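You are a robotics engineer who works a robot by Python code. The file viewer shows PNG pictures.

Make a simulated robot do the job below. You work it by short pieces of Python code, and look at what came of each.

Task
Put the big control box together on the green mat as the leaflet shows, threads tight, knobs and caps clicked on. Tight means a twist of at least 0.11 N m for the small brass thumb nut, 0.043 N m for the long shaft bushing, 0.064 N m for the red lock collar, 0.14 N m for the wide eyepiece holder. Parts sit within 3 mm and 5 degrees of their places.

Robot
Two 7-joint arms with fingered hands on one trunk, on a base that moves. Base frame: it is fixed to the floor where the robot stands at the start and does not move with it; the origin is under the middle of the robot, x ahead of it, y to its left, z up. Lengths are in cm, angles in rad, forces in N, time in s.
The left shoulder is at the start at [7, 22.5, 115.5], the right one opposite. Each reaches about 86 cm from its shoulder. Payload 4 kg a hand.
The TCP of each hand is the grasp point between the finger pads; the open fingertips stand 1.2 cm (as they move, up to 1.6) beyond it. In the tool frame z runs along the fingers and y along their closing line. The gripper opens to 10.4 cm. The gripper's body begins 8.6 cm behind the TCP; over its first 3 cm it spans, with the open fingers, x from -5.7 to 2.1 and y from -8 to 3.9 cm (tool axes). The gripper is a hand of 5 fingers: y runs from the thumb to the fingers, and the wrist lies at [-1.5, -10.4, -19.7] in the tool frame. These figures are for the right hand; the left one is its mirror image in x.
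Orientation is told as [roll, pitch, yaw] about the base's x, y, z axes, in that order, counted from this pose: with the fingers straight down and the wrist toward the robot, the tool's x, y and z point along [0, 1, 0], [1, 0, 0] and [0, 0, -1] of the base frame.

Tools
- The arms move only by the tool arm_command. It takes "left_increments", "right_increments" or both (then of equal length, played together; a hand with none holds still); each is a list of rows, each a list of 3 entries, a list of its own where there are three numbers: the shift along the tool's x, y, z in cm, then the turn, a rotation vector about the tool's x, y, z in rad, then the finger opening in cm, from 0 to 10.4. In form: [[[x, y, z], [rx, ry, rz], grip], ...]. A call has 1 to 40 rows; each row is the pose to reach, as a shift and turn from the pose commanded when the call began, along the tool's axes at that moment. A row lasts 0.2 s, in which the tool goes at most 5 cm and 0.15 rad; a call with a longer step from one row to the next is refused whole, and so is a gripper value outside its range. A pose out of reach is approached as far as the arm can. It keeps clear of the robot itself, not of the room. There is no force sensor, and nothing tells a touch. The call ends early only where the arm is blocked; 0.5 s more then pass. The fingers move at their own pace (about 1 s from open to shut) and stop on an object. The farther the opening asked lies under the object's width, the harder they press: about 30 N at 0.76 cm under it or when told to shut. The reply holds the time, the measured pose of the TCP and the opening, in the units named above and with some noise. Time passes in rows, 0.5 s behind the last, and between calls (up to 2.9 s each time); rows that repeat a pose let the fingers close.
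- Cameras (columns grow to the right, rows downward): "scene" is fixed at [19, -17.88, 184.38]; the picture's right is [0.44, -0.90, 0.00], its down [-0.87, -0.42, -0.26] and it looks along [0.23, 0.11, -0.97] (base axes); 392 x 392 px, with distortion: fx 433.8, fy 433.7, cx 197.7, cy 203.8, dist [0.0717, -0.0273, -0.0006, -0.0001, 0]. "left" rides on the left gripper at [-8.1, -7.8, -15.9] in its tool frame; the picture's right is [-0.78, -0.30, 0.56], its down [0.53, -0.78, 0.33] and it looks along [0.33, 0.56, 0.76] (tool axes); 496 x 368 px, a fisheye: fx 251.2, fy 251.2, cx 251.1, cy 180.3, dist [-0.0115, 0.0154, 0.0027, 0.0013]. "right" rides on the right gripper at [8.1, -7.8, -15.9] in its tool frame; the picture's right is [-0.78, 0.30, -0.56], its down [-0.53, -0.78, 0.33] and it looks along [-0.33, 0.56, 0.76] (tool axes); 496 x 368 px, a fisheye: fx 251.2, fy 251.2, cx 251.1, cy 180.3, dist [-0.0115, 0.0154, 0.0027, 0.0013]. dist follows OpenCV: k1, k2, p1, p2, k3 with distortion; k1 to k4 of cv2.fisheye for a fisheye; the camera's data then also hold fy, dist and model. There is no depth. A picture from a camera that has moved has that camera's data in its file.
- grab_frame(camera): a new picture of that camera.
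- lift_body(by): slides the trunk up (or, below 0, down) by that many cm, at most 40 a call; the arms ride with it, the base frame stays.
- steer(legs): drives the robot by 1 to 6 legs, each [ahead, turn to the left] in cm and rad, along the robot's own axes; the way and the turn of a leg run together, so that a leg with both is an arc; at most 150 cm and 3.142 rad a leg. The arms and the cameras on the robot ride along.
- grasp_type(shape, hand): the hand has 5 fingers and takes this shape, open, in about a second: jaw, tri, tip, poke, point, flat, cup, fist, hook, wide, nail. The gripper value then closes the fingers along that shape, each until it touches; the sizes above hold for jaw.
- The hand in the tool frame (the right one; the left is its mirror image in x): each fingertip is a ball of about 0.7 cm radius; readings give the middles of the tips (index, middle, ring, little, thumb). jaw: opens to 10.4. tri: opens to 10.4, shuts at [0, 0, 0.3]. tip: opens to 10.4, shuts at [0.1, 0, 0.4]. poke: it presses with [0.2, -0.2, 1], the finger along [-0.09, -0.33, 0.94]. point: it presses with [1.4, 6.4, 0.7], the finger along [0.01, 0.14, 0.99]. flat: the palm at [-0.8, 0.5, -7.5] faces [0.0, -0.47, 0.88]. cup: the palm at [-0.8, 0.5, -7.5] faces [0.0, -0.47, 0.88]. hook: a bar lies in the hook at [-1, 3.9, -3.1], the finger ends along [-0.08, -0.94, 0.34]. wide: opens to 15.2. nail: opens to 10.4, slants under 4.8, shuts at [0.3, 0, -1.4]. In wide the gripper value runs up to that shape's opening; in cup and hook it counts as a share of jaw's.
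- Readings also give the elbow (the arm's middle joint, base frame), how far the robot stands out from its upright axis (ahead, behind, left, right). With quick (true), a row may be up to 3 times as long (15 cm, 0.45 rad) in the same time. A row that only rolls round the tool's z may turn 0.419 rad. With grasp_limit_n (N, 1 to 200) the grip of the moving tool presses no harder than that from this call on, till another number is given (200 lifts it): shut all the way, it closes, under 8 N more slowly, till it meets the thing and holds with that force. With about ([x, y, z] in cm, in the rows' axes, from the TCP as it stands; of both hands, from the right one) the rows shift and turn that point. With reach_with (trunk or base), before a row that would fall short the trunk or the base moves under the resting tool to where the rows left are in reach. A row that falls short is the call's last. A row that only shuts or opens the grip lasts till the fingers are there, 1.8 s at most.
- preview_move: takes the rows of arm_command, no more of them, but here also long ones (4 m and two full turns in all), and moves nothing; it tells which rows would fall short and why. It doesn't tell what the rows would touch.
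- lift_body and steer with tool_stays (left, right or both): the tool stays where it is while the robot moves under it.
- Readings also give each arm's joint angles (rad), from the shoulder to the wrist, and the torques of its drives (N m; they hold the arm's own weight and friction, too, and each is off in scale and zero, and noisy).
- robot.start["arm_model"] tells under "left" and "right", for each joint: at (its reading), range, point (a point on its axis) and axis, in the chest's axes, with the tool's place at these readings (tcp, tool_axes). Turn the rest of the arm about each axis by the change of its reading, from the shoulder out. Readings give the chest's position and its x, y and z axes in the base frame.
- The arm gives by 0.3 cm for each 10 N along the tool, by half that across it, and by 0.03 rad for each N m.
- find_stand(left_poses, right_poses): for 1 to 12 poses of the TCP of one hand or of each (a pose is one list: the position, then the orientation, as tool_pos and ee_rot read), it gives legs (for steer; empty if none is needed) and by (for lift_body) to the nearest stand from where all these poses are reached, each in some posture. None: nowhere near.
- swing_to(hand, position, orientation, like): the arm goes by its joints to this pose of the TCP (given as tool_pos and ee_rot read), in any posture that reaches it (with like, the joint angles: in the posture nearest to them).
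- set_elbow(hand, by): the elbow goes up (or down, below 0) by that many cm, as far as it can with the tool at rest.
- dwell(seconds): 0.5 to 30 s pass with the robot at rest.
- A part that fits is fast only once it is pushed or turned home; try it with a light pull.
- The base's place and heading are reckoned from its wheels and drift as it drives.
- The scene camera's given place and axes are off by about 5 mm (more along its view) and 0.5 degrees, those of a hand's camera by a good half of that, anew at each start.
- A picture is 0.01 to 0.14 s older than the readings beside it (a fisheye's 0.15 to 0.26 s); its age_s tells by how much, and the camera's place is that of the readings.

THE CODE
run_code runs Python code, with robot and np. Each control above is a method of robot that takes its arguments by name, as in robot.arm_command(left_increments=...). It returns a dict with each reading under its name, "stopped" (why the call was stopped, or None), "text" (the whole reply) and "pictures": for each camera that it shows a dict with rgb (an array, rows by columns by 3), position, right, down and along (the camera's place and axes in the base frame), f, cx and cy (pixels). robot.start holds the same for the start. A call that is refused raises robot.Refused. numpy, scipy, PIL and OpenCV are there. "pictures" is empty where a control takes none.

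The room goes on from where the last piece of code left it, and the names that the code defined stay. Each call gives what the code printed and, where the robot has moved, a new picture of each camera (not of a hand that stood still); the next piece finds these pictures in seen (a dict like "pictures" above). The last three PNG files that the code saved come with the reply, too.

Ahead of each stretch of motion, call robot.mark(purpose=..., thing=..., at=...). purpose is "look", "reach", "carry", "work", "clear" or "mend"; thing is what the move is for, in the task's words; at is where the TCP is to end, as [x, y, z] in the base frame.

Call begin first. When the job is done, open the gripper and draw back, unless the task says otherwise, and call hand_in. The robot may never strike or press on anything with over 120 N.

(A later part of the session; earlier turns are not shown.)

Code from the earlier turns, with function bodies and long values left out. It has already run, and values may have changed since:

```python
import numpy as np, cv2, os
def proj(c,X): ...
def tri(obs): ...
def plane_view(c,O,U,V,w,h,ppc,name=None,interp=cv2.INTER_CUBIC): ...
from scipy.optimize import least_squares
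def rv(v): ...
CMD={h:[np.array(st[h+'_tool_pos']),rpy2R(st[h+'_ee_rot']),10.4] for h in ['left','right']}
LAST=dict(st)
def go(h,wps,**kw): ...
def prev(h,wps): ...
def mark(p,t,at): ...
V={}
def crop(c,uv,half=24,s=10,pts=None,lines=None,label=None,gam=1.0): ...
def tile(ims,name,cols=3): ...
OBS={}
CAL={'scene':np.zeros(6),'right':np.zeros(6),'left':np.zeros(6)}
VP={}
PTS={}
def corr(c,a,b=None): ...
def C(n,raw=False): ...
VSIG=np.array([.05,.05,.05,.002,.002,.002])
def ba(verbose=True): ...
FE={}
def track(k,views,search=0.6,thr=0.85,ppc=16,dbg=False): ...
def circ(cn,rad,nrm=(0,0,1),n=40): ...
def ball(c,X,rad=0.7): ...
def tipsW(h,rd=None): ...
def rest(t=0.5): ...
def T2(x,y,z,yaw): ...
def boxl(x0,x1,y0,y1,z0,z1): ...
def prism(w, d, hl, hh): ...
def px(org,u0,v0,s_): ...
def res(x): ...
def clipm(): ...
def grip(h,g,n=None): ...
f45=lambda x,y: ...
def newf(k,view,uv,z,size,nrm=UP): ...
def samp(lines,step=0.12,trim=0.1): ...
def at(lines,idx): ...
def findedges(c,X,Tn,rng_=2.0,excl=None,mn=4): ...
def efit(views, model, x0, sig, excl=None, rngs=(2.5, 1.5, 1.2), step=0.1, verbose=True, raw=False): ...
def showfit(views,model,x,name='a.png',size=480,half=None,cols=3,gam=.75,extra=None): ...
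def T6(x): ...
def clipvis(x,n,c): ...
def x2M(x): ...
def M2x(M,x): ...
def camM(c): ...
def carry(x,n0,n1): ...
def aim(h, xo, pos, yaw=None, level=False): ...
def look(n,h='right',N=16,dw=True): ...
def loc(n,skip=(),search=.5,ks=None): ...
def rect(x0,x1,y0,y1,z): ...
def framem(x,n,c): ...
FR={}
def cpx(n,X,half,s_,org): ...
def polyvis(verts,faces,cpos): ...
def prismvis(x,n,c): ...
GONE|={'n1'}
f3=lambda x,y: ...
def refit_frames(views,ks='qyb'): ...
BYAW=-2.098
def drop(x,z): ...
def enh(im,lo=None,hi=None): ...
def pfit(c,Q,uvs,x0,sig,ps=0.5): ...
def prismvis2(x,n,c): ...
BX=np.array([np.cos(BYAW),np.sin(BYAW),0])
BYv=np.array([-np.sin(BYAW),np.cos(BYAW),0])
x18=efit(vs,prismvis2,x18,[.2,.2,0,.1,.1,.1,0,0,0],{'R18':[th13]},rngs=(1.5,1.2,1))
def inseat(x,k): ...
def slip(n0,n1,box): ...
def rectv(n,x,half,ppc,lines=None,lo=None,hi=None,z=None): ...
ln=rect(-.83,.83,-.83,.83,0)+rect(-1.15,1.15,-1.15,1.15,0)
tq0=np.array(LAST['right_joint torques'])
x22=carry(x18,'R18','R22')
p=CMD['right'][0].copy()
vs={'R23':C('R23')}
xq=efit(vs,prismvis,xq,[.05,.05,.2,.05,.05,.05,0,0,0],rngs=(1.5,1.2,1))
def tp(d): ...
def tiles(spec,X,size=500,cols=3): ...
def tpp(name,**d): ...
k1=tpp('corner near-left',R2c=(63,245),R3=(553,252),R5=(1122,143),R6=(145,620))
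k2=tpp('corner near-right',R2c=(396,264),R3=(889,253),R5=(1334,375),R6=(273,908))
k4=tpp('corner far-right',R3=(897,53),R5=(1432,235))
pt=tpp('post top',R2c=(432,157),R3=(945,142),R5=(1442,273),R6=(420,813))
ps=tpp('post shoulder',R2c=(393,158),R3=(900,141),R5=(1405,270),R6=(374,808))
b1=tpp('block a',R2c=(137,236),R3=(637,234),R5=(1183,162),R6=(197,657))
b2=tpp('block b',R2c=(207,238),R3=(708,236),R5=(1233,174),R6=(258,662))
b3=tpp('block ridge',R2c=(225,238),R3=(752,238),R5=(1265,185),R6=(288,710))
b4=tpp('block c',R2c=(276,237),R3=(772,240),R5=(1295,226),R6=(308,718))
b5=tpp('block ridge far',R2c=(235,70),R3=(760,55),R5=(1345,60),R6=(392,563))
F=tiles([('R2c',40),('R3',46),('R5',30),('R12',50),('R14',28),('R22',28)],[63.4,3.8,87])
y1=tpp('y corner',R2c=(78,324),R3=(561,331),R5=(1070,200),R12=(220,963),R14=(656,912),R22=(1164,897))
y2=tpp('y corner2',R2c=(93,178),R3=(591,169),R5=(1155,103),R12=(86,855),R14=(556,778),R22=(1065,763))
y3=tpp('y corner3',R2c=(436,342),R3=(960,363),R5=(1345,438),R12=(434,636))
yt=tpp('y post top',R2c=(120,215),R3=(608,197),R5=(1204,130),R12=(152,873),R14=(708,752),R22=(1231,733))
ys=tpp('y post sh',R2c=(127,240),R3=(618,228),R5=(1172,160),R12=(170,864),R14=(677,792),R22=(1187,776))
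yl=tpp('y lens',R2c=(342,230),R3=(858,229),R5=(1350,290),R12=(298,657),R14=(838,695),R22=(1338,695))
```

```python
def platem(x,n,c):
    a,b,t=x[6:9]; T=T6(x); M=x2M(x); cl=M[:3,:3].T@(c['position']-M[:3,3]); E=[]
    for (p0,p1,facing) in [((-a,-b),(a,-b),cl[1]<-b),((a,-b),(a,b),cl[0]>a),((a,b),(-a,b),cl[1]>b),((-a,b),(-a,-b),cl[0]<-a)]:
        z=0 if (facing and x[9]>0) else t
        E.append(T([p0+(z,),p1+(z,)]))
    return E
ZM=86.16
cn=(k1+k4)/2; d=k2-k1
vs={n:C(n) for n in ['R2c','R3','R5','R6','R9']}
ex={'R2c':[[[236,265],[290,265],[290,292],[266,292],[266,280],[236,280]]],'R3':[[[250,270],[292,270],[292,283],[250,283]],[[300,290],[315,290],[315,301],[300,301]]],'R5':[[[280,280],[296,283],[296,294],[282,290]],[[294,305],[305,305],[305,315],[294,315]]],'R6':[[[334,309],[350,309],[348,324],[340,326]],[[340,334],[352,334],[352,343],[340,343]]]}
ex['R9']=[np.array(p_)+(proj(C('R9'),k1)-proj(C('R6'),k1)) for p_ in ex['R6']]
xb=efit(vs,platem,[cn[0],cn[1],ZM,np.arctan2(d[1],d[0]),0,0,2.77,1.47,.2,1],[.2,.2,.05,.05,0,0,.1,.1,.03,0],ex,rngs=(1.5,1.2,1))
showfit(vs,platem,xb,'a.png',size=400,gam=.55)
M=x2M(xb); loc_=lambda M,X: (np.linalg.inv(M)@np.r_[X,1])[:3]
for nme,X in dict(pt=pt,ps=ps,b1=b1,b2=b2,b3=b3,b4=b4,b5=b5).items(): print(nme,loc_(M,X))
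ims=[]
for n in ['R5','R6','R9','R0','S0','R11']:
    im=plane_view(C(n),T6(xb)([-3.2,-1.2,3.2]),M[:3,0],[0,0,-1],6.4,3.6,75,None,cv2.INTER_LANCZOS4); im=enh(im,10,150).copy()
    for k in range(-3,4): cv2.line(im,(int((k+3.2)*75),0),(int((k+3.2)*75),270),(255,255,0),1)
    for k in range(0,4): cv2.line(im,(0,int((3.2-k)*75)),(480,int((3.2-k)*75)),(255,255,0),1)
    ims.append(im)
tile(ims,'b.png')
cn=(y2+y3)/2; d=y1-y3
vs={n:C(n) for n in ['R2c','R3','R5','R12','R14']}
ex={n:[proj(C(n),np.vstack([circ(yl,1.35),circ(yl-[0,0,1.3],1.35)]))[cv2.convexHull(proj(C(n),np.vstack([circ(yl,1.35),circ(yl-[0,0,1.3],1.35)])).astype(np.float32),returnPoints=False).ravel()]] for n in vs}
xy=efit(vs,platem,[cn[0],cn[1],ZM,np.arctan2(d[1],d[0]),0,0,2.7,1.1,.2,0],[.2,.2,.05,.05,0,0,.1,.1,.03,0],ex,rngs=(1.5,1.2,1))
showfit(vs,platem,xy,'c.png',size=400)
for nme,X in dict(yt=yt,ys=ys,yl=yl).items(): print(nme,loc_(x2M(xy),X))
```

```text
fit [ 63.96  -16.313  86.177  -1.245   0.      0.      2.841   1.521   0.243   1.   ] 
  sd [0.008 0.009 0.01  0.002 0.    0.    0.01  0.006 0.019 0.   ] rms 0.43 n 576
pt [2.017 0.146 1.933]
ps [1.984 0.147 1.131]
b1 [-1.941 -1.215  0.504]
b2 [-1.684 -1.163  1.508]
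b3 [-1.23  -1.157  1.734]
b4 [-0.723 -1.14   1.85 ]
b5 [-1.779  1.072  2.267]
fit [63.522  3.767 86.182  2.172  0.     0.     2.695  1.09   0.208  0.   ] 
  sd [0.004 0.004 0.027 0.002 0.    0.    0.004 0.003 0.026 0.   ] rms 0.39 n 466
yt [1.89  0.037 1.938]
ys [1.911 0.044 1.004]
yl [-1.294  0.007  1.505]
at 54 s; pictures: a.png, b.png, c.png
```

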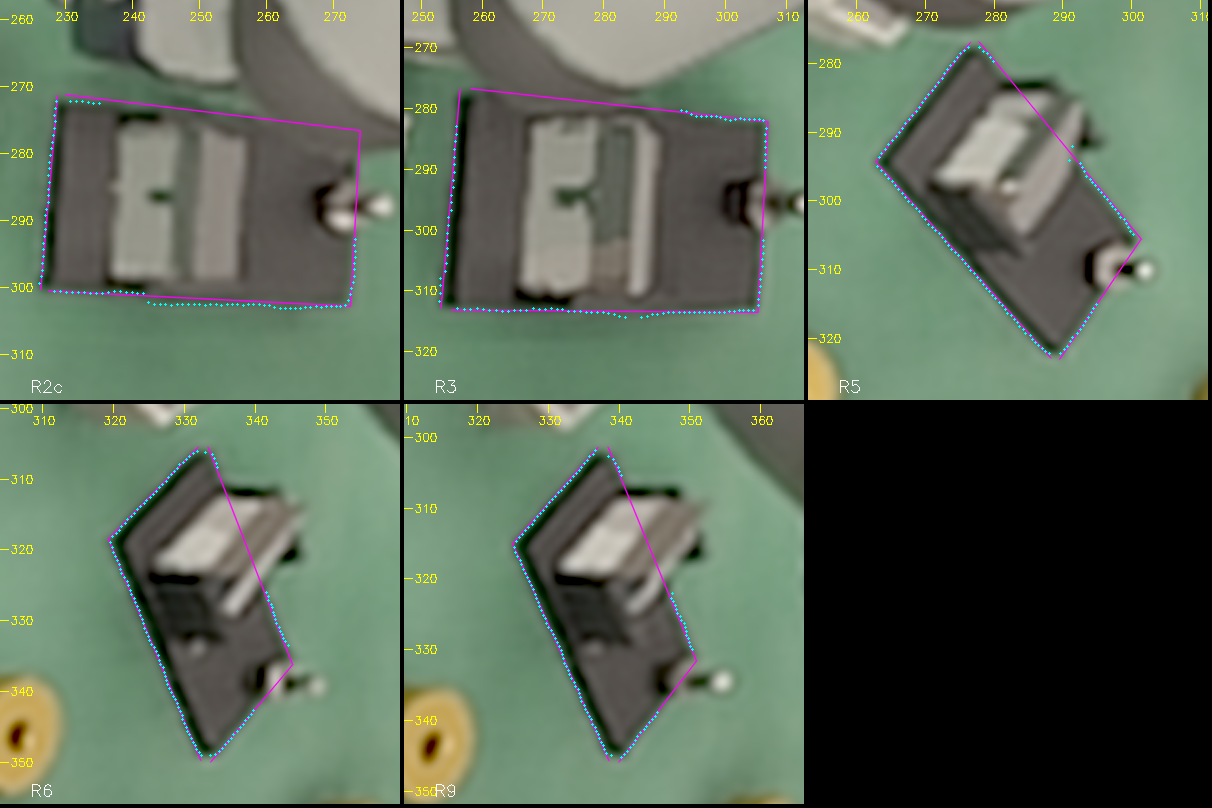

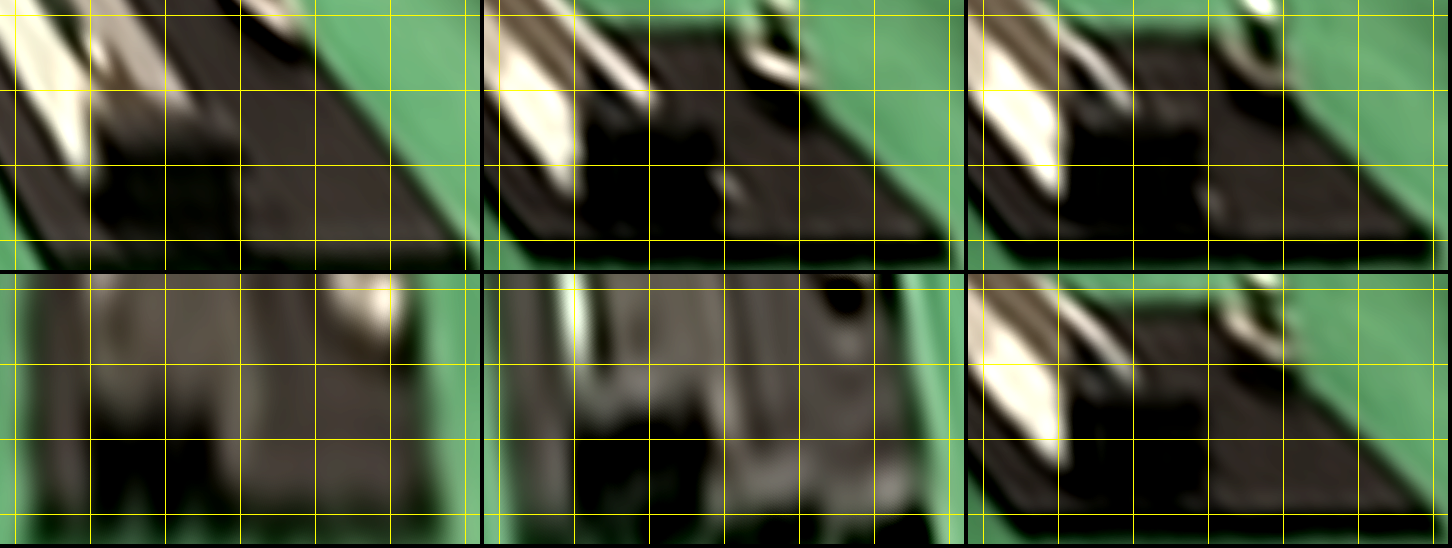

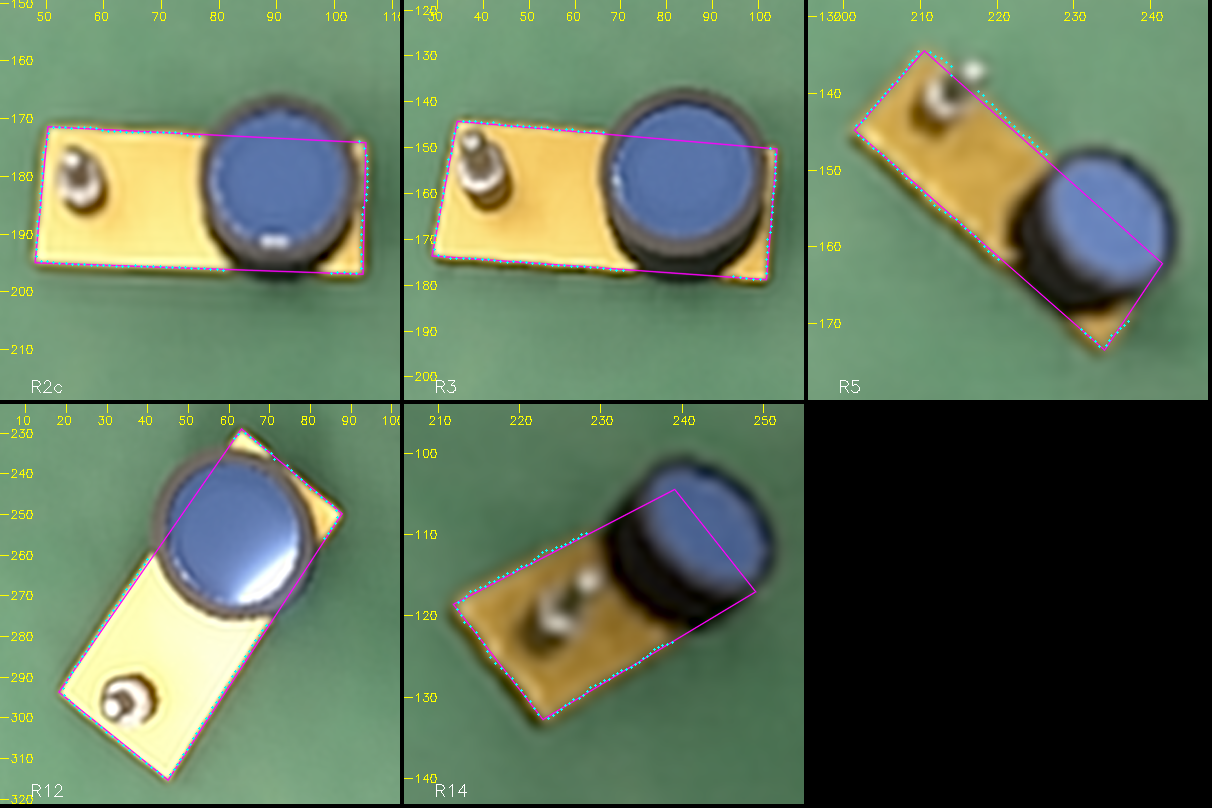

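```python
pg=T6(xb)([-0.95,0,0]); pg[2]=87.72; yw=xb[3]+np.pi/2
mark('reach','black board',pg)
wp=[((55,-1,96),(0,0,-.2),3.8),((pg[0],pg[1],93),(0,0,yw),3.8),((pg[0],pg[1],90),None,3.8,2),(pg,None,3.8,1)]
if prev('right',wp): go('right',wp)
look('R24'); loc('R24')
c=C('R24'); vs={'R24':c}
efit.pts={}; showfit(vs,platem,xb,size=900,half=50,extra=[(ball(c,t),1) for t in tipsW('right')[[0,4]]],gam=.6)
```

```text
preview right every row is in reach
right t 57.4 pos [ 63.64 -15.36  87.73] rpy [0.001, 0.004, 0.325] gap 3.71 | err [-0.016  0.053  0.01 ] [ 0  4 -1] q [ 1.51   0.702 -1.73   1.574  1.091 -0.852  0.757] chest [ -0.04   0.03 115.58] 
R24 feats 14 view corr [-0.037 -0.02   0.029] [-0.297 -1.155  0.705] rms 0.09
at 58 s; pictures: scene, right, a.png
```

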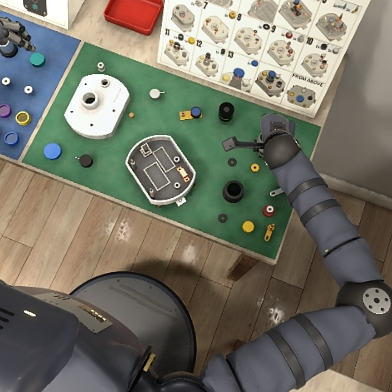

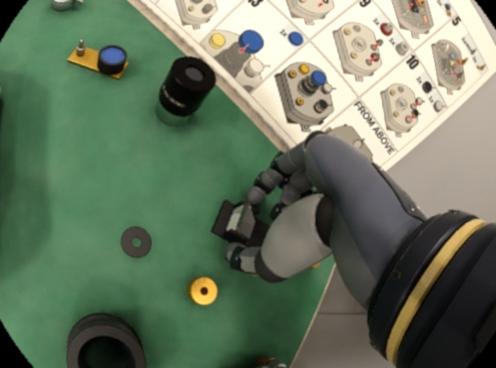

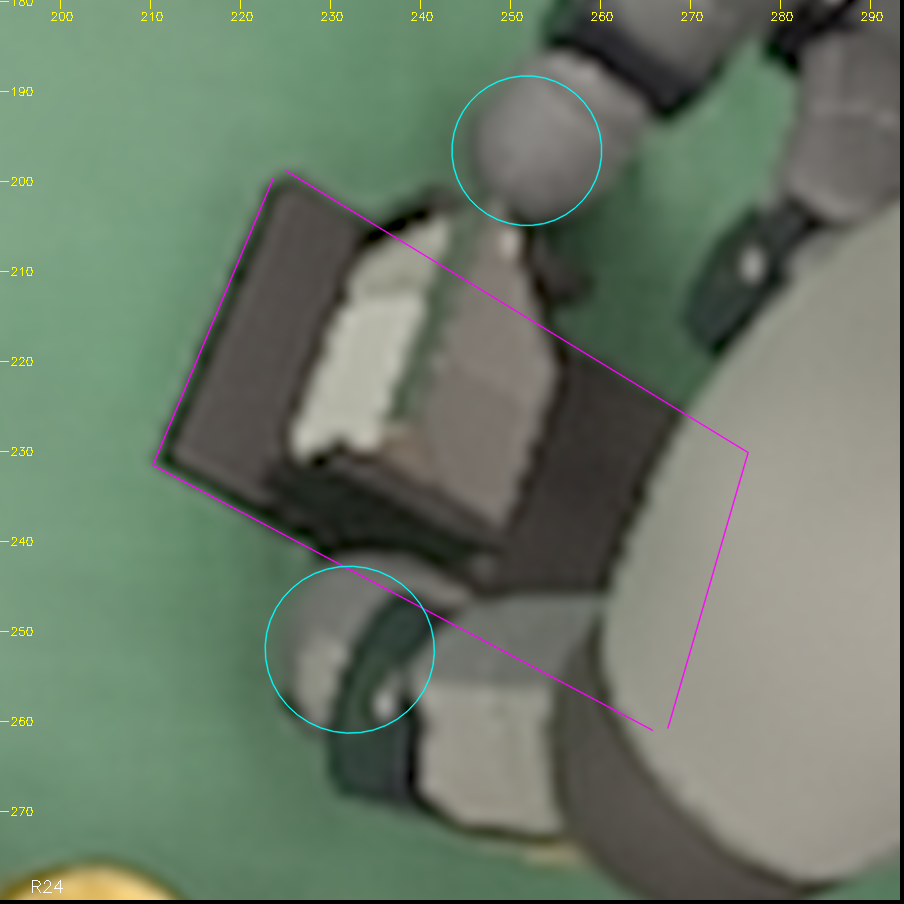

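```python
grip('right',0,10); look('R25'); VP['R25']=VP['R24'].copy(); loc('R25')
exb=[[[233,205],[242,195],[258,203],[258,222],[250,220]],[[268,222],[300,200],[300,280],[226,270],[224,240],[232,234],[262,240]]]
vs={'R25':C('R25')}; x25=efit(vs,platem,xb,[.2,.2,0,.05,.01,.01,0,0,0,0],{'R25':exb})
showfit(vs,platem,x25,'a.png',size=700,half=45,gam=.6)
refit_frames(['R5','R6','R9','R11','R23'],'y'); refit_frames(['R5','R6','R9','R11'],'b')
p,Rm=aim('right',x25,[FR['b'][0],FR['b'][1],89.6],BYAW)
mark('carry','black board',p-[0,0,1.4]); p0=CMD['right'][0].copy()
wp=[(p0+[0,0,2],None,None,1),(p0+[-1.5,1.5,6.5],None,None,2),([p[0]+1,p[1]-1,95],Rm,None,3),([p[0],p[1],94],Rm,None,1.5),(p,Rm,None,1)]
if prev('right',wp): go('right',wp)
look('R26'); loc('R26')
x26=carry(x25,'R25','R26'); print(x26)
vs={'R26':C('R26')}; x26=efit(vs,platem,x26,[.2,.2,0,.05,.03,.03,0,0,0,0],{'R26':exb}); print(inseat(x26,'b'))
showfit(vs,platem,x26,'b.png',size=900,half=50,gam=.6,extra=[(e,2) for e in framem(FR['b'],0,0)])
```

```text
right t 59.0 pos [ 63.67 -15.32  87.71] rpy [0.001, 0.004, 0.325] gap 2.48 | err [ 0.014  0.093 -0.01 ] [ 0  4 -1] q [ 1.508  0.702 -1.73   1.573  1.089 -0.852  0.757] chest [ -0.04   0.04 115.58] 
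   tips [[0.12, 1.7, 0.42], [-0.87, -0.29, -5.01], [-2.5, -0.66, -5.7], [-3.61, -0.78, -6.34], [0.03, -2.11, 0.31]]
R25 feats 14 view corr [-0.025 -0.014  0.042] [-0.361 -1.167  0.609] rms 0.06
fit [ 64.143 -16.215  86.177  -1.236   0.006   0.001   2.841   1.521   0.243   1.   ] 
  sd [0.012 0.011 0.    0.006 0.008 0.009 0.    0.    0.    0.   ] rms 0.35 n 67
fit [49.436  3.838 88.428 -2.101  0.     0.     2.732  1.143  0.306] 
  sd [0.005 0.004 0.009 0.001 0.    0.    0.004 0.003 0.004] rms 0.37 n 741
fit [45.024  3.4   88.492 -2.103  0.     0.     2.828  1.538  0.312] 
  sd [0.004 0.006 0.012 0.001 0.    0.    0.004 0.003 0.003] rms 0.27 n 711
preview right every row is in reach
right t 63.6 pos [45.24  4.33 91.13] rpy [-0.001, -0.003, -0.537] gap 2.55 | err [-0.076  0.039 -0.013] [-2 -2 -1] q [ 1.649  0.03  -1.789  1.827  1.124 -1.792  2.325] chest [  0.04  -0.04 115.63] 
R26 feats 13 view corr [-0.005 -0.009  0.041] [-0.756 -0.245 -1.518] rms 0.1
[45.057  3.568 89.697 -2.098  0.008 -0.     2.841  1.521  0.243  1.   ]
fit [45.15   3.725 89.697 -2.11   0.012 -0.013  2.841  1.521  0.243  1.   ] 
  sd [0.014 0.018 0.    0.009 0.013 0.019 0.    0.    0.    0.   ] rms 0.44 n 65
[-0.344 -0.056  1.205]
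at 64 s; pictures: scene, right, a.png, b.png
```

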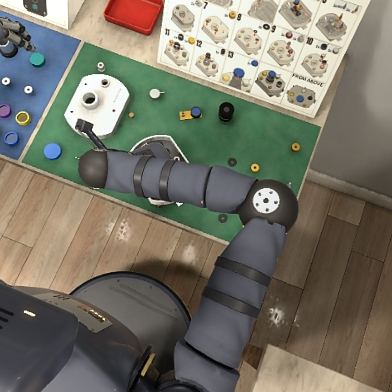

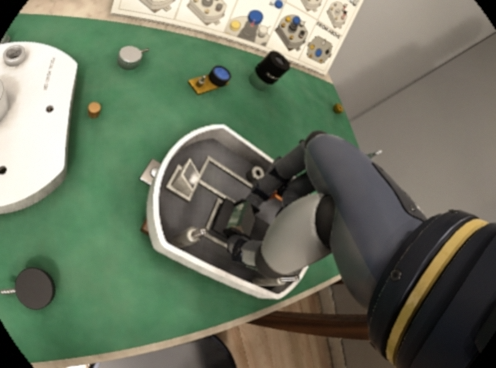

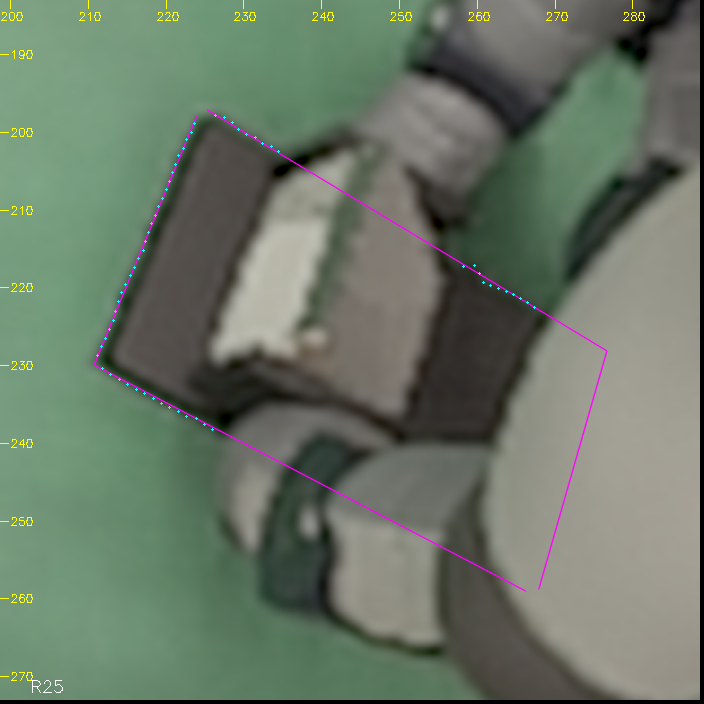

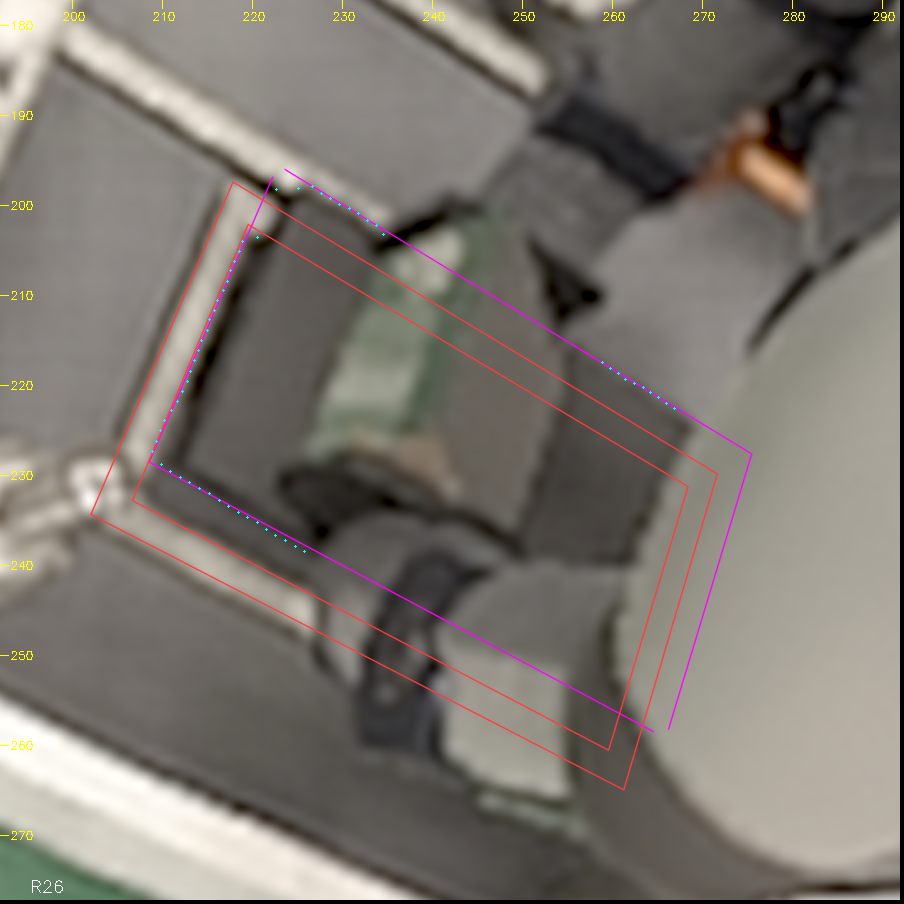

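```python
ba(); refit_frames(['R5','R6','R9','R11','R23'],'y'); refit_frames(['R5','R6','R9','R11'],'bq')
def loc(n,skip=(),search=.5,ks=None,quiet=False):
    lite={k:V[n][k] for k in ['position','right','down','along','f','fy','cx','cy','dist','model']}; cal=CAL[V[n]['cam']]
    for it in range(2):
        for k in (ks or FE):
            if k not in GONE and k not in skip: track(k,[n],search=search)
        kk=[k for k in OBS if n in OBS[k] and k in PTS and len(OBS[k])>2]
        if not kk: print(n,'no feats'); return
        X=np.array([PTS[k] for k in kk]); U=np.array([OBS[k][n][:2] for k in kk])
        def res(b):
            e=(proj(corr(lite,cal,b),X)-U)/.2; nn=np.linalg.norm(e,axis=1,keepdims=True)+1e-9
            return np.r_[(e*np.sqrt(np.log1p(nn*nn/2)*2)/nn).ravel(),b/VSIG]
        VP[n]=least_squares(res,np.zeros(6),x_scale=VSIG).x
    if not quiet: print(n,'feats',len(kk),'view corr',VP[n][:3],VP[n][3:]*1000,'rms',np.sqrt(np.mean((proj(C(n,True),X)-U)**2)).round(2))
vs={n:C(n) for n in ['R2c','R3','R5','R6','R9']}
ex={'R2c':[[[236,265],[290,265],[290,292],[266,292],[266,280],[236,280]]],'R3':[[[250,270],[292,270],[292,283],[250,283]],[[300,290],[315,290],[315,301],[300,301]]],'R5':[[[280,280],[296,283],[296,294],[282,290]],[[294,305],[305,305],[305,315],[294,315]]],'R6':[[[334,309],[350,309],[348,324],[340,326]],[[340,334],[352,334],[352,343],[340,343]]]}
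ex['R9']=[np.array(p_)+(proj(C('R9'),k1)-proj(C('R6'),k1)) for p_ in ex['R6']]
xb=efit(vs,platem,xb,[.2,.2,.05,.05,0,0,.1,.1,.03,0],ex,rngs=(1.5,1.2,1))
x25[2]=xb[2]
x25=efit({'R25':C('R25')},platem,x25,[.2,.2,0,.05,.01,.01,0,0,0,0],{'R25':exb})
print('slip',slip('R25','R26',(222,200,256,238)))
x26=carry(x25,'R25','R26'); print(inseat(x26,'b'))
p,Rm=aim('right',x26,[FR['b'][0],FR['b'][1],FR['b'][2]+.15],-2.101)
go('right',[(p,Rm,None,.5)]); look('R27',N=32); loc('R27')
x27=carry(x25,'R25','R27'); print(inseat(x27,'b'),x27[3:6],slip('R25','R27',(222,200,256,238)))
a,b=FR['b'][6:8]; lb=rect(-a,a,-b,b,0)+rect(-a-.3,a+.3,-b-.3,b+.3,0)
tile([rectv(n,FR['b'],3.6,100,l_,10,150) for l_ in (lb,None) for n in ['R27']],'a.png',3)
tile([enh(crop(C(n),(238,222),36,10),10,150) for n in ['R25','R27']],'b.png')
```

```text
scene [ 0.338 -0.107 -0.327] [ 0.662 14.66  -7.77 ] +- [0.241 0.254 0.157] [2.496 2.274 1.074]
right [ 0.1    0.312 -0.283] [-0.75  -2.288  5.965] +- [0.059 0.047 0.081] [0.867 0.791 0.927]
left [-0.397 -0.099 -0.037] [2.373 1.34  1.71 ] +- [0.095 0.08  0.096] [1.773 1.941 1.725]
rms {'R23': 0.06, 'R24': 0.08, 'R25': 0.06, 'R26': 0.1, 'R2c': 0.07, 'R3': 0.07, 'R4': 0.06, 'R5': 0.16, 'R6': 0.1, 'R7': 0.09, 'R8': 0.12, 'R9': 0.07, 'S0': 0.13, 'S1': 0.24} n 74
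fit [49.433  3.841 88.441 -2.101  0.     0.     2.732  1.142  0.306] 
  sd [0.005 0.004 0.009 0.001 0.    0.    0.004 0.003 0.004] rms 0.36 n 741
fit [45.022  3.403 88.503 -2.103  0.     0.     2.828  1.538  0.312] 
  sd [0.004 0.006 0.012 0.001 0.    0.    0.004 0.003 0.003] rms 0.27 n 711
fit [49.339  8.422 88.773 -2.095  0.     0.     0.835  0.821  0.32 ] 
  sd [0.013 0.016 0.024 0.006 0.    0.    0.007 0.006 0.007] rms 0.4 n 279
fit [ 63.953 -16.315  86.207  -1.245   0.      0.      2.833   1.515   0.264   1.   ] 
  sd [0.008 0.009 0.01  0.002 0.    0.    0.01  0.006 0.018 0.   ] rms 0.41 n 575
fit [ 64.134 -16.209  86.207  -1.236   0.009   0.003   2.841   1.521   0.243   1.   ] 
  sd [0.011 0.011 0.    0.006 0.008 0.009 0.    0.    0.    0.   ] rms 0.29 n 67
slip (array([-0.251, -0.324]), 0.828)
[-0.168 -0.06   1.224]
right t 65.2 pos [45.2   4.09 90.11] rpy [0.0, -0.003, -0.537] gap 2.55 | err [-0.084 -0.025  0.041] [-2 -3  2] q [ 1.63   0.035 -1.808  1.829  1.103 -1.782  2.334] chest [  0.04  -0.07 115.63] 
R27 feats 12 view corr [-0.014 -0.086 -0.013] [ 1.868 -0.549  0.405] rms 0.14
[0.004 0.09  0.037] [-2.097  0.014  0.003] (array([-0.122, -0.605]), 0.819)
at 66 s; pictures: scene, right, a.png, b.png
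```

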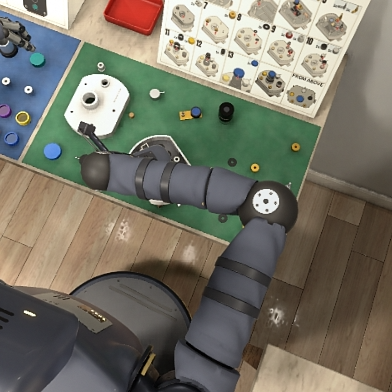

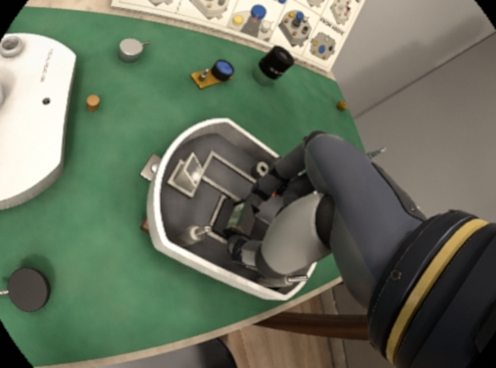

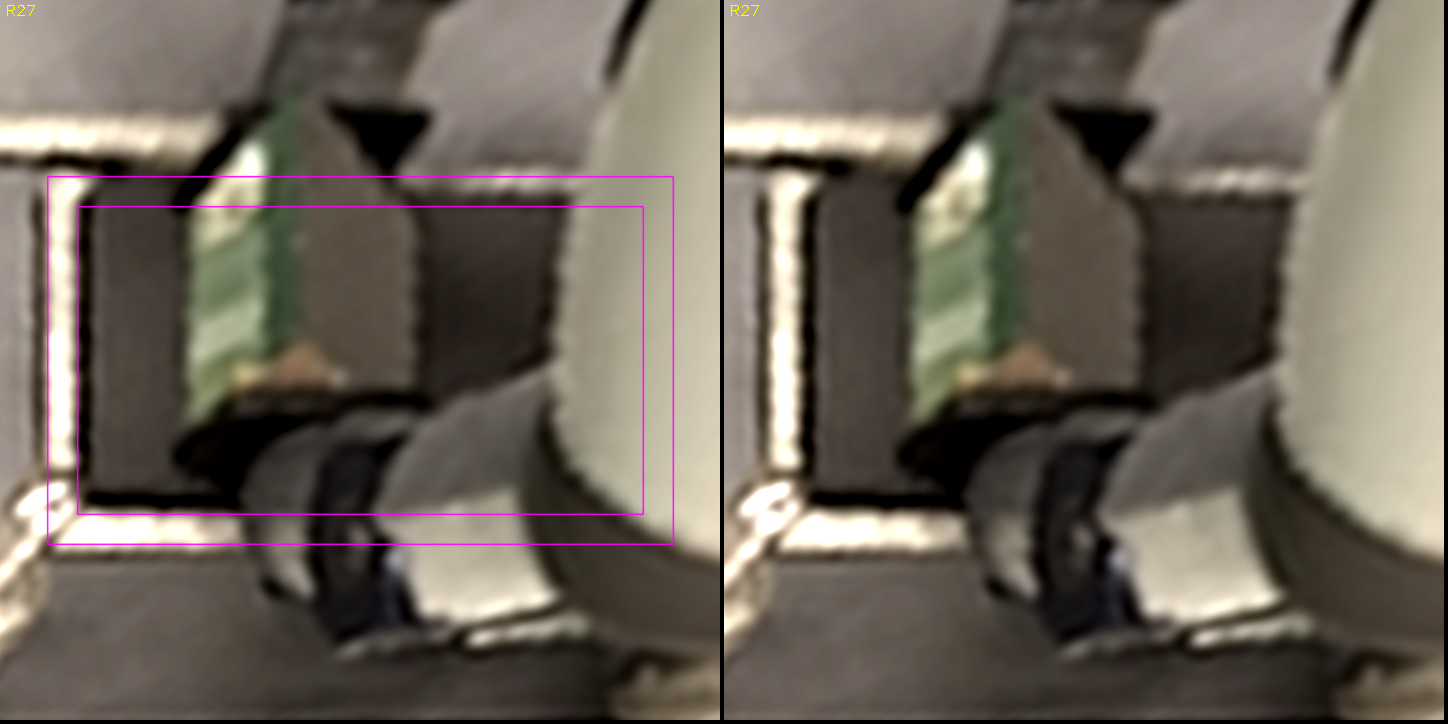

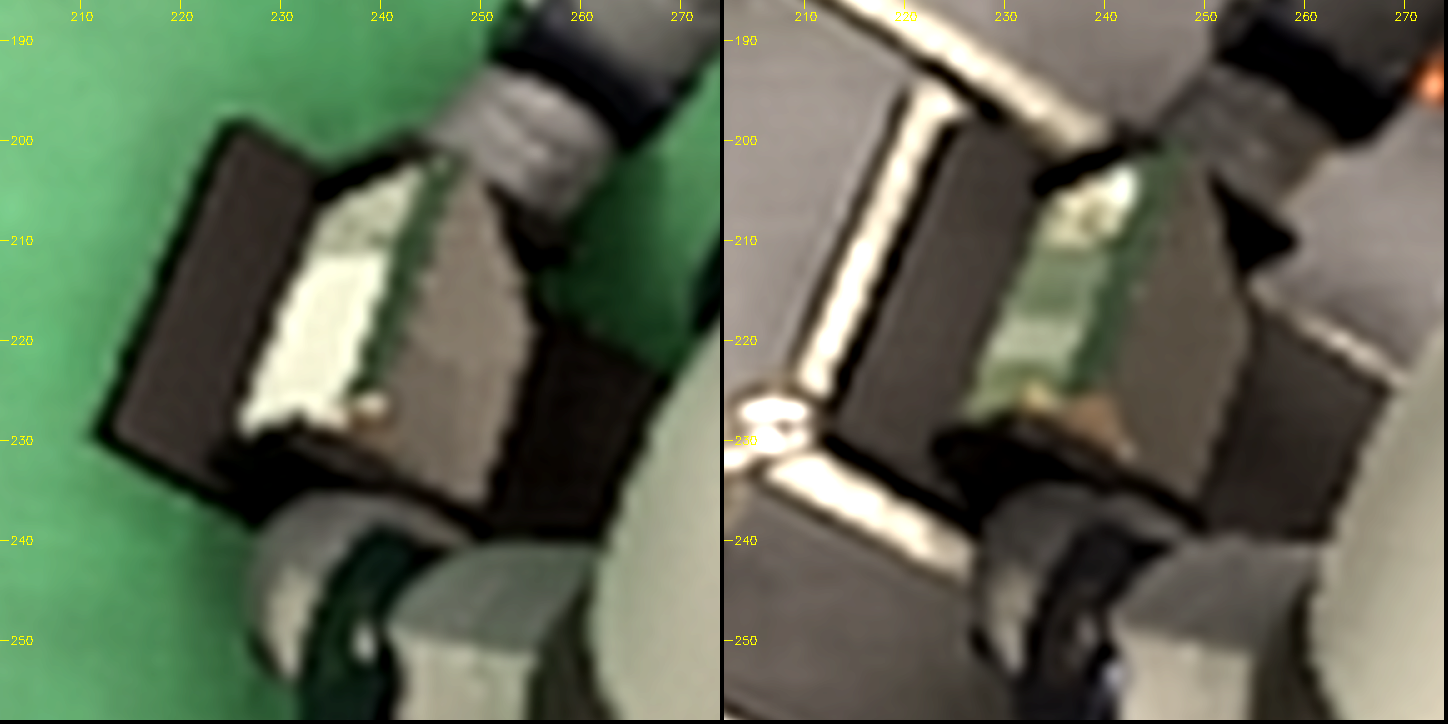

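```python
tq0=np.array(LAST['right_joint torques']); p=CMD['right'][0]-.08*BYv-.02*BX
go('right',[(p,None,None,.1),(p-[0,0,.5],None,None,.15)]); look('R28',N=32); loc('R28'); print(np.array(LAST['right_joint torques'])-tq0)
x28=carry(x25,'R25','R28'); print(inseat(x28,'b'),x28[3:6],slip('R27','R28',(228,198,258,238)))
tile([rectv(n,FR['b'],3.6,100,None,10,150) for n in ['R27','R28']],'a.png',3)
```

```text
right t 66.8 pos [45.14  4.15 89.76] rpy [0.0, -0.003, -0.537] gap 2.55 | err [-0.085 -0.022  0.191] [-2 -3  2] q [ 1.625  0.031 -1.81   1.826  1.096 -1.78   2.335] chest [ -0.01  -0.08 115.64] 
R28 feats 12 view corr [-0.034  0.025 -0.019] [-0.2   -0.041 -0.44 ] rms 0.12
[-2.19  0.17 -1.23  0.18  0.36  0.44 -0.03]
[-0.025 -0.002 -0.144] [-2.098  0.014  0.004] (array([ 0.584, -0.236]), 0.89)
at 67 s; pictures: scene, a.png
```

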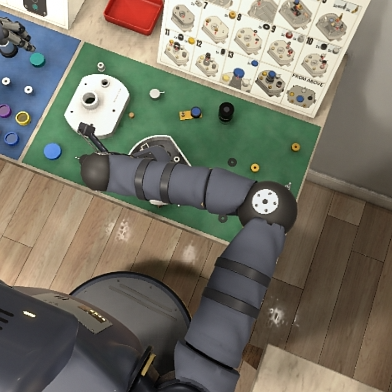

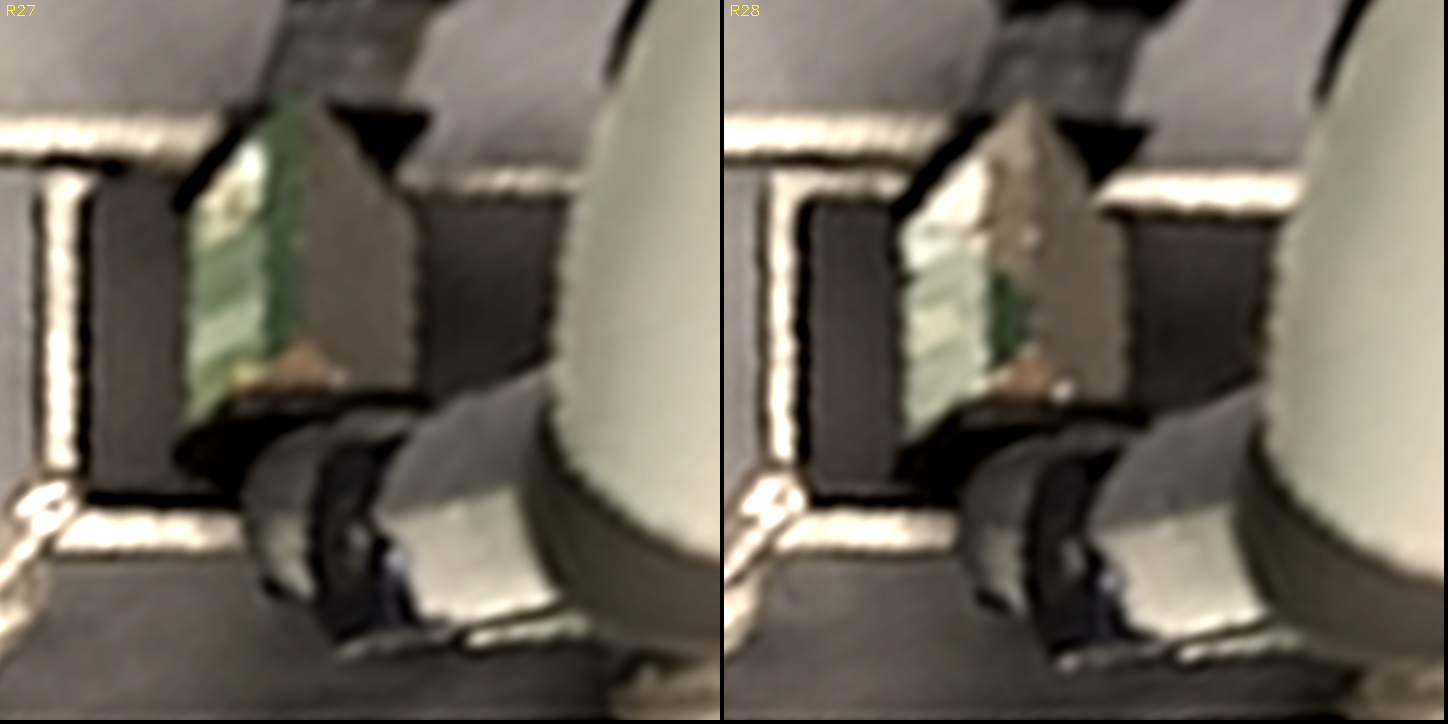

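```python
p=CMD['right'][0].copy(); d=.07*BX-.06*BYv; Rm=rv([0,0,.012])@CMD['right'][1]
go('right',[(p+[0,0,.22],None,None,.25),(p+d+[0,0,.22],Rm,None,.06),(p+d-[0,0,.12],None,None,.12)]); look('R29',N=32); loc('R29'); print(np.array(LAST['right_joint torques'])-tq0)
x29=carry(x25,'R25','R29'); print(inseat(x29,'b'),x29[3:6],slip('R27','R29',(228,198,258,238)),V['R29']['position']-V['R28']['position'],V['R29']['position'][2]-V['R25']['position'][2])
tile([rectv(n,FR['b'],3.6,100,None,10,150) for n in ['R28','R29']],'a.png',3)
```

```text
right t 68.8 pos [45.1   4.12 89.75] rpy [0.003, -0.002, -0.527] gap 2.45 | err [-0.038 -0.022  0.301] [ 2 -3  0] q [ 1.625  0.035 -1.812  1.831  1.091 -1.777  2.33 ] chest [ -0.     0.06 115.69] 
R29 feats 12 view corr [-0.055 -0.091 -0.001] [ 0.581 -1.806  1.992] rms 0.13
[-2.74 -0.16 -2.06  0.57  0.63  0.54 -0.05]
[ 0.021 -0.002 -0.188] [-2.088  0.015  0.005] (array([ 0.397, -0.68 ]), 0.897) [-0.28 -0.08 -0.06] 2.0399999999999636
at 69 s; pictures: scene, a.png
```

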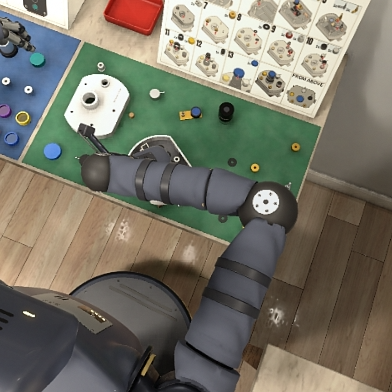

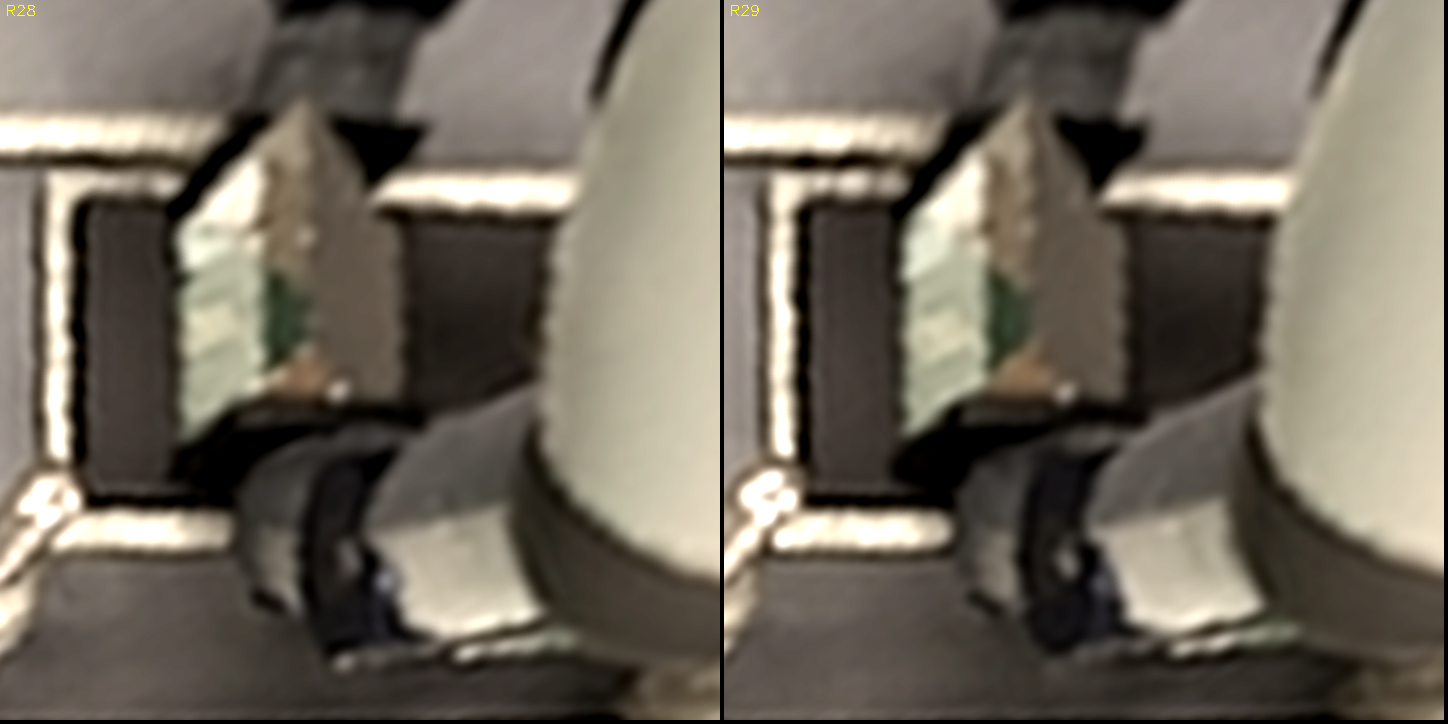

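```python
p=CMD['right'][0].copy(); d=.11*BX
go('right',[(p+[0,0,.55],None,None,.25),(p+d+[0,0,.55],None,None,.06)]); look('R30',N=32); loc('R30'); print(np.array(LAST['right_joint torques'])-tq0)
x30=carry(x25,'R25','R30'); print(inseat(x30,'b'),x30[3:6],slip('R27','R30',(228,198,258,238)))
tile([rectv(n,FR['b'],3.6,100,None,10,150) for n in ['R29','R30']],'a.png',3)
```

```text
right t 70.7 pos [45.2   4.08 90.07] rpy [0.002, -0.002, -0.527] gap 2.4 | err [0.118 0.033 0.071] [ 1 -3  0] q [ 1.627  0.035 -1.806  1.838  1.096 -1.782  2.33 ] chest [  0.14   0.11 115.64] 
R30 feats 11 view corr [ 0.001 -0.067 -0.006] [ 0.893 -0.67   0.316] rms 0.12
[-0.74 -0.37  0.1   0.52  0.26  0.09  0.  ]
[ 0.097 -0.035 -0.028] [-2.088  0.015  0.003] (array([ 0.152, -0.761]), 0.905)
at 71 s; pictures: scene, a.png
```

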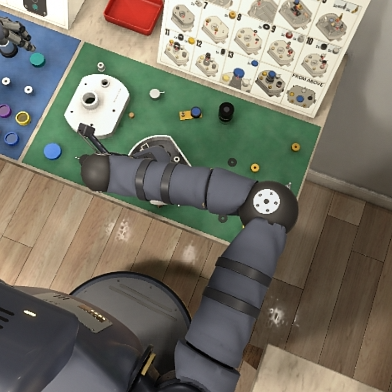

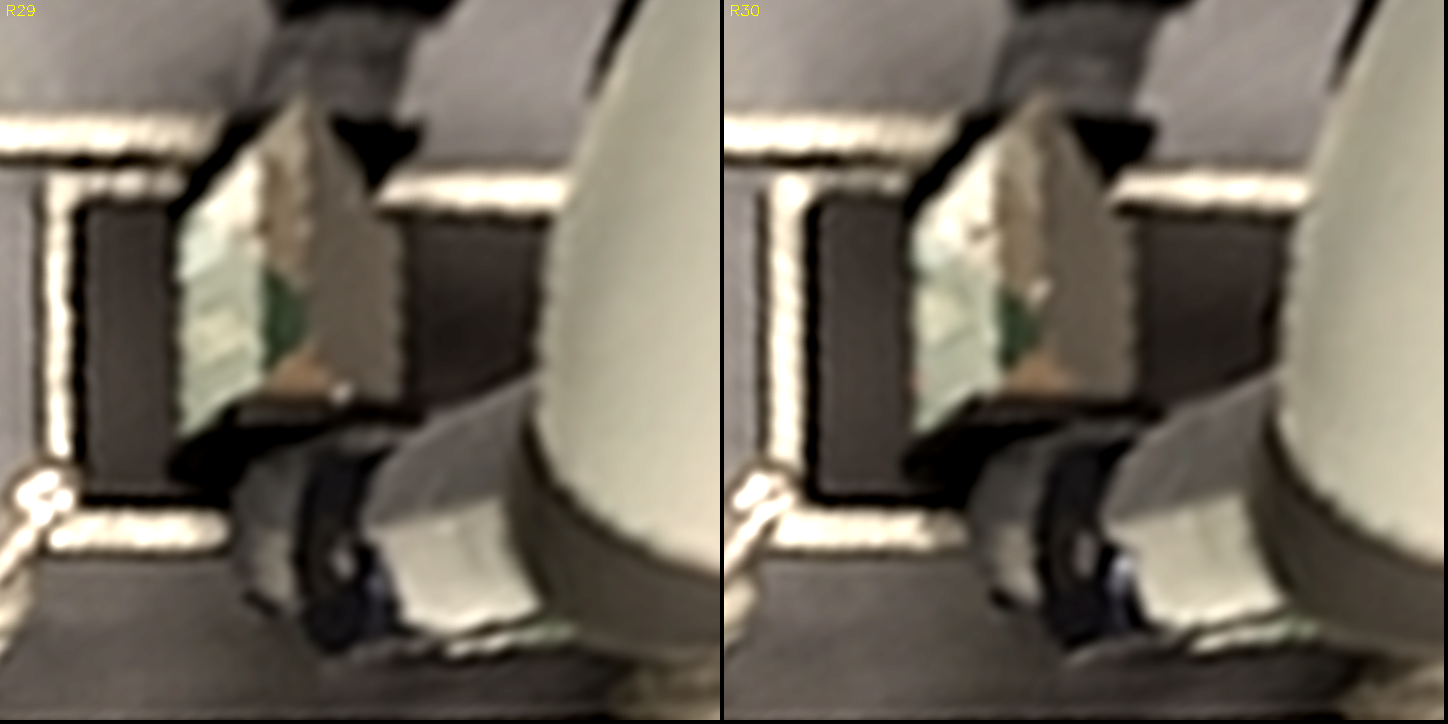

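```python
p=CMD['right'][0].copy(); d=-.02*BYv
go('right',[(p+d-[0,0,.55],None,None,.15)]); look('R31',N=32); loc('R31'); print(np.array(LAST['right_joint torques'])-tq0)
x31=carry(x25,'R25','R31'); print(inseat(x31,'b'),x31[3:6],slip('R27','R31',(228,198,258,238)))
tile([rectv(n,FR['b'],3.6,100,None,10,150) for n in ['R30','R31']],'a.png',3)
```

```text
right t 72.3 pos [45.09  4.19 89.76] rpy [0.003, -0.003, -0.53] gap 2.45 | err [0.025 0.133 0.311] [ 1 -4 -3] q [ 1.649  0.033 -1.819  1.838  1.114 -1.766  2.339] chest [  0.02   0.14 115.18] 
R31 feats 11 view corr [-0.028  0.001 -0.025] [ 0.642 -0.164 -0.113] rms 0.11
[-3.16  0.32 -2.37  0.54  0.81  0.43 -0.05]
[ 0.092 -0.062 -0.176] [-2.089  0.016  0.004] (array([ 0.804, -1.191]), 0.892)
at 73 s; pictures: scene, a.png
```

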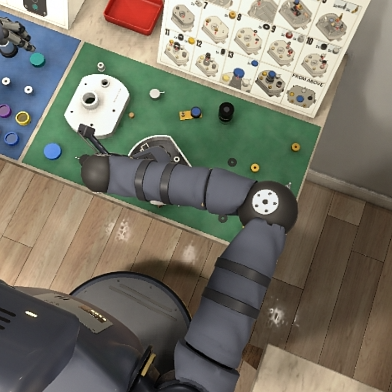

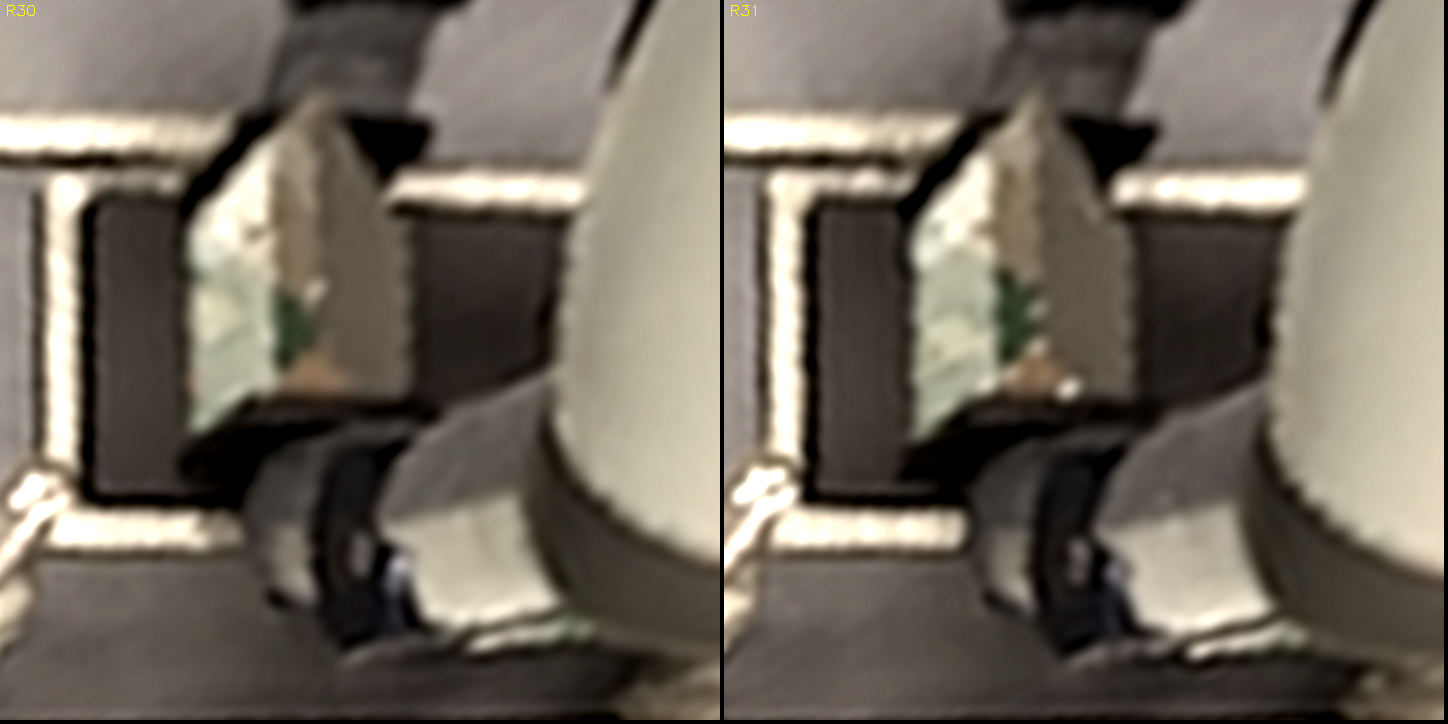

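```python
p=CMD['right'][0].copy(); d=-.11*BYv-.02*BX; Rm=rv([0,0,.008])@CMD['right'][1]
go('right',[(p+[0,0,.65],None,None,.25),(p+d+[0,0,.65],Rm,None,.06)]); look('R32',N=32); loc('R32'); print(np.array(LAST['right_joint torques'])-tq0)
x32=carry(x25,'R25','R32'); print(inseat(x32,'b'),x32[3:6],slip('R27','R32',(228,198,258,238)))
tile([rectv(n,FR['b'],3.6,70,None,10,150) for n in ['R23','R31','R32']],'a.png',3)
tile([rectv('R25',np.r_[x25[:2],x25[2]+.24,x25[3],0,0],3.6,100,rect(-2.8,2.8,-1.5,1.5,0),10,150),rectv('R32',FR['b'],3.6,100,None,10,150)],'b.png',3)
```

```text
right t 74.1 pos [45.11  4.14 90.15] rpy [0.0, -0.003, -0.518] gap 2.44 | err [0.13  0.011 0.051] [-1 -3  1] q [ 1.655  0.035 -1.812  1.843  1.119 -1.77   2.328] chest [ -0.02  -0.   115.15] 
R32 feats 12 view corr [-0.036  0.008 -0.016] [ 0.06  -0.283 -0.602] rms 0.1
[-0.6  -0.24  0.47  0.47  0.19  0.22  0.01]
[ 0.083 -0.071  0.099] [-2.079  0.014  0.002] (array([ 0.63 , -0.998]), 0.938)
at 75 s; pictures: scene, a.png, b.png
```

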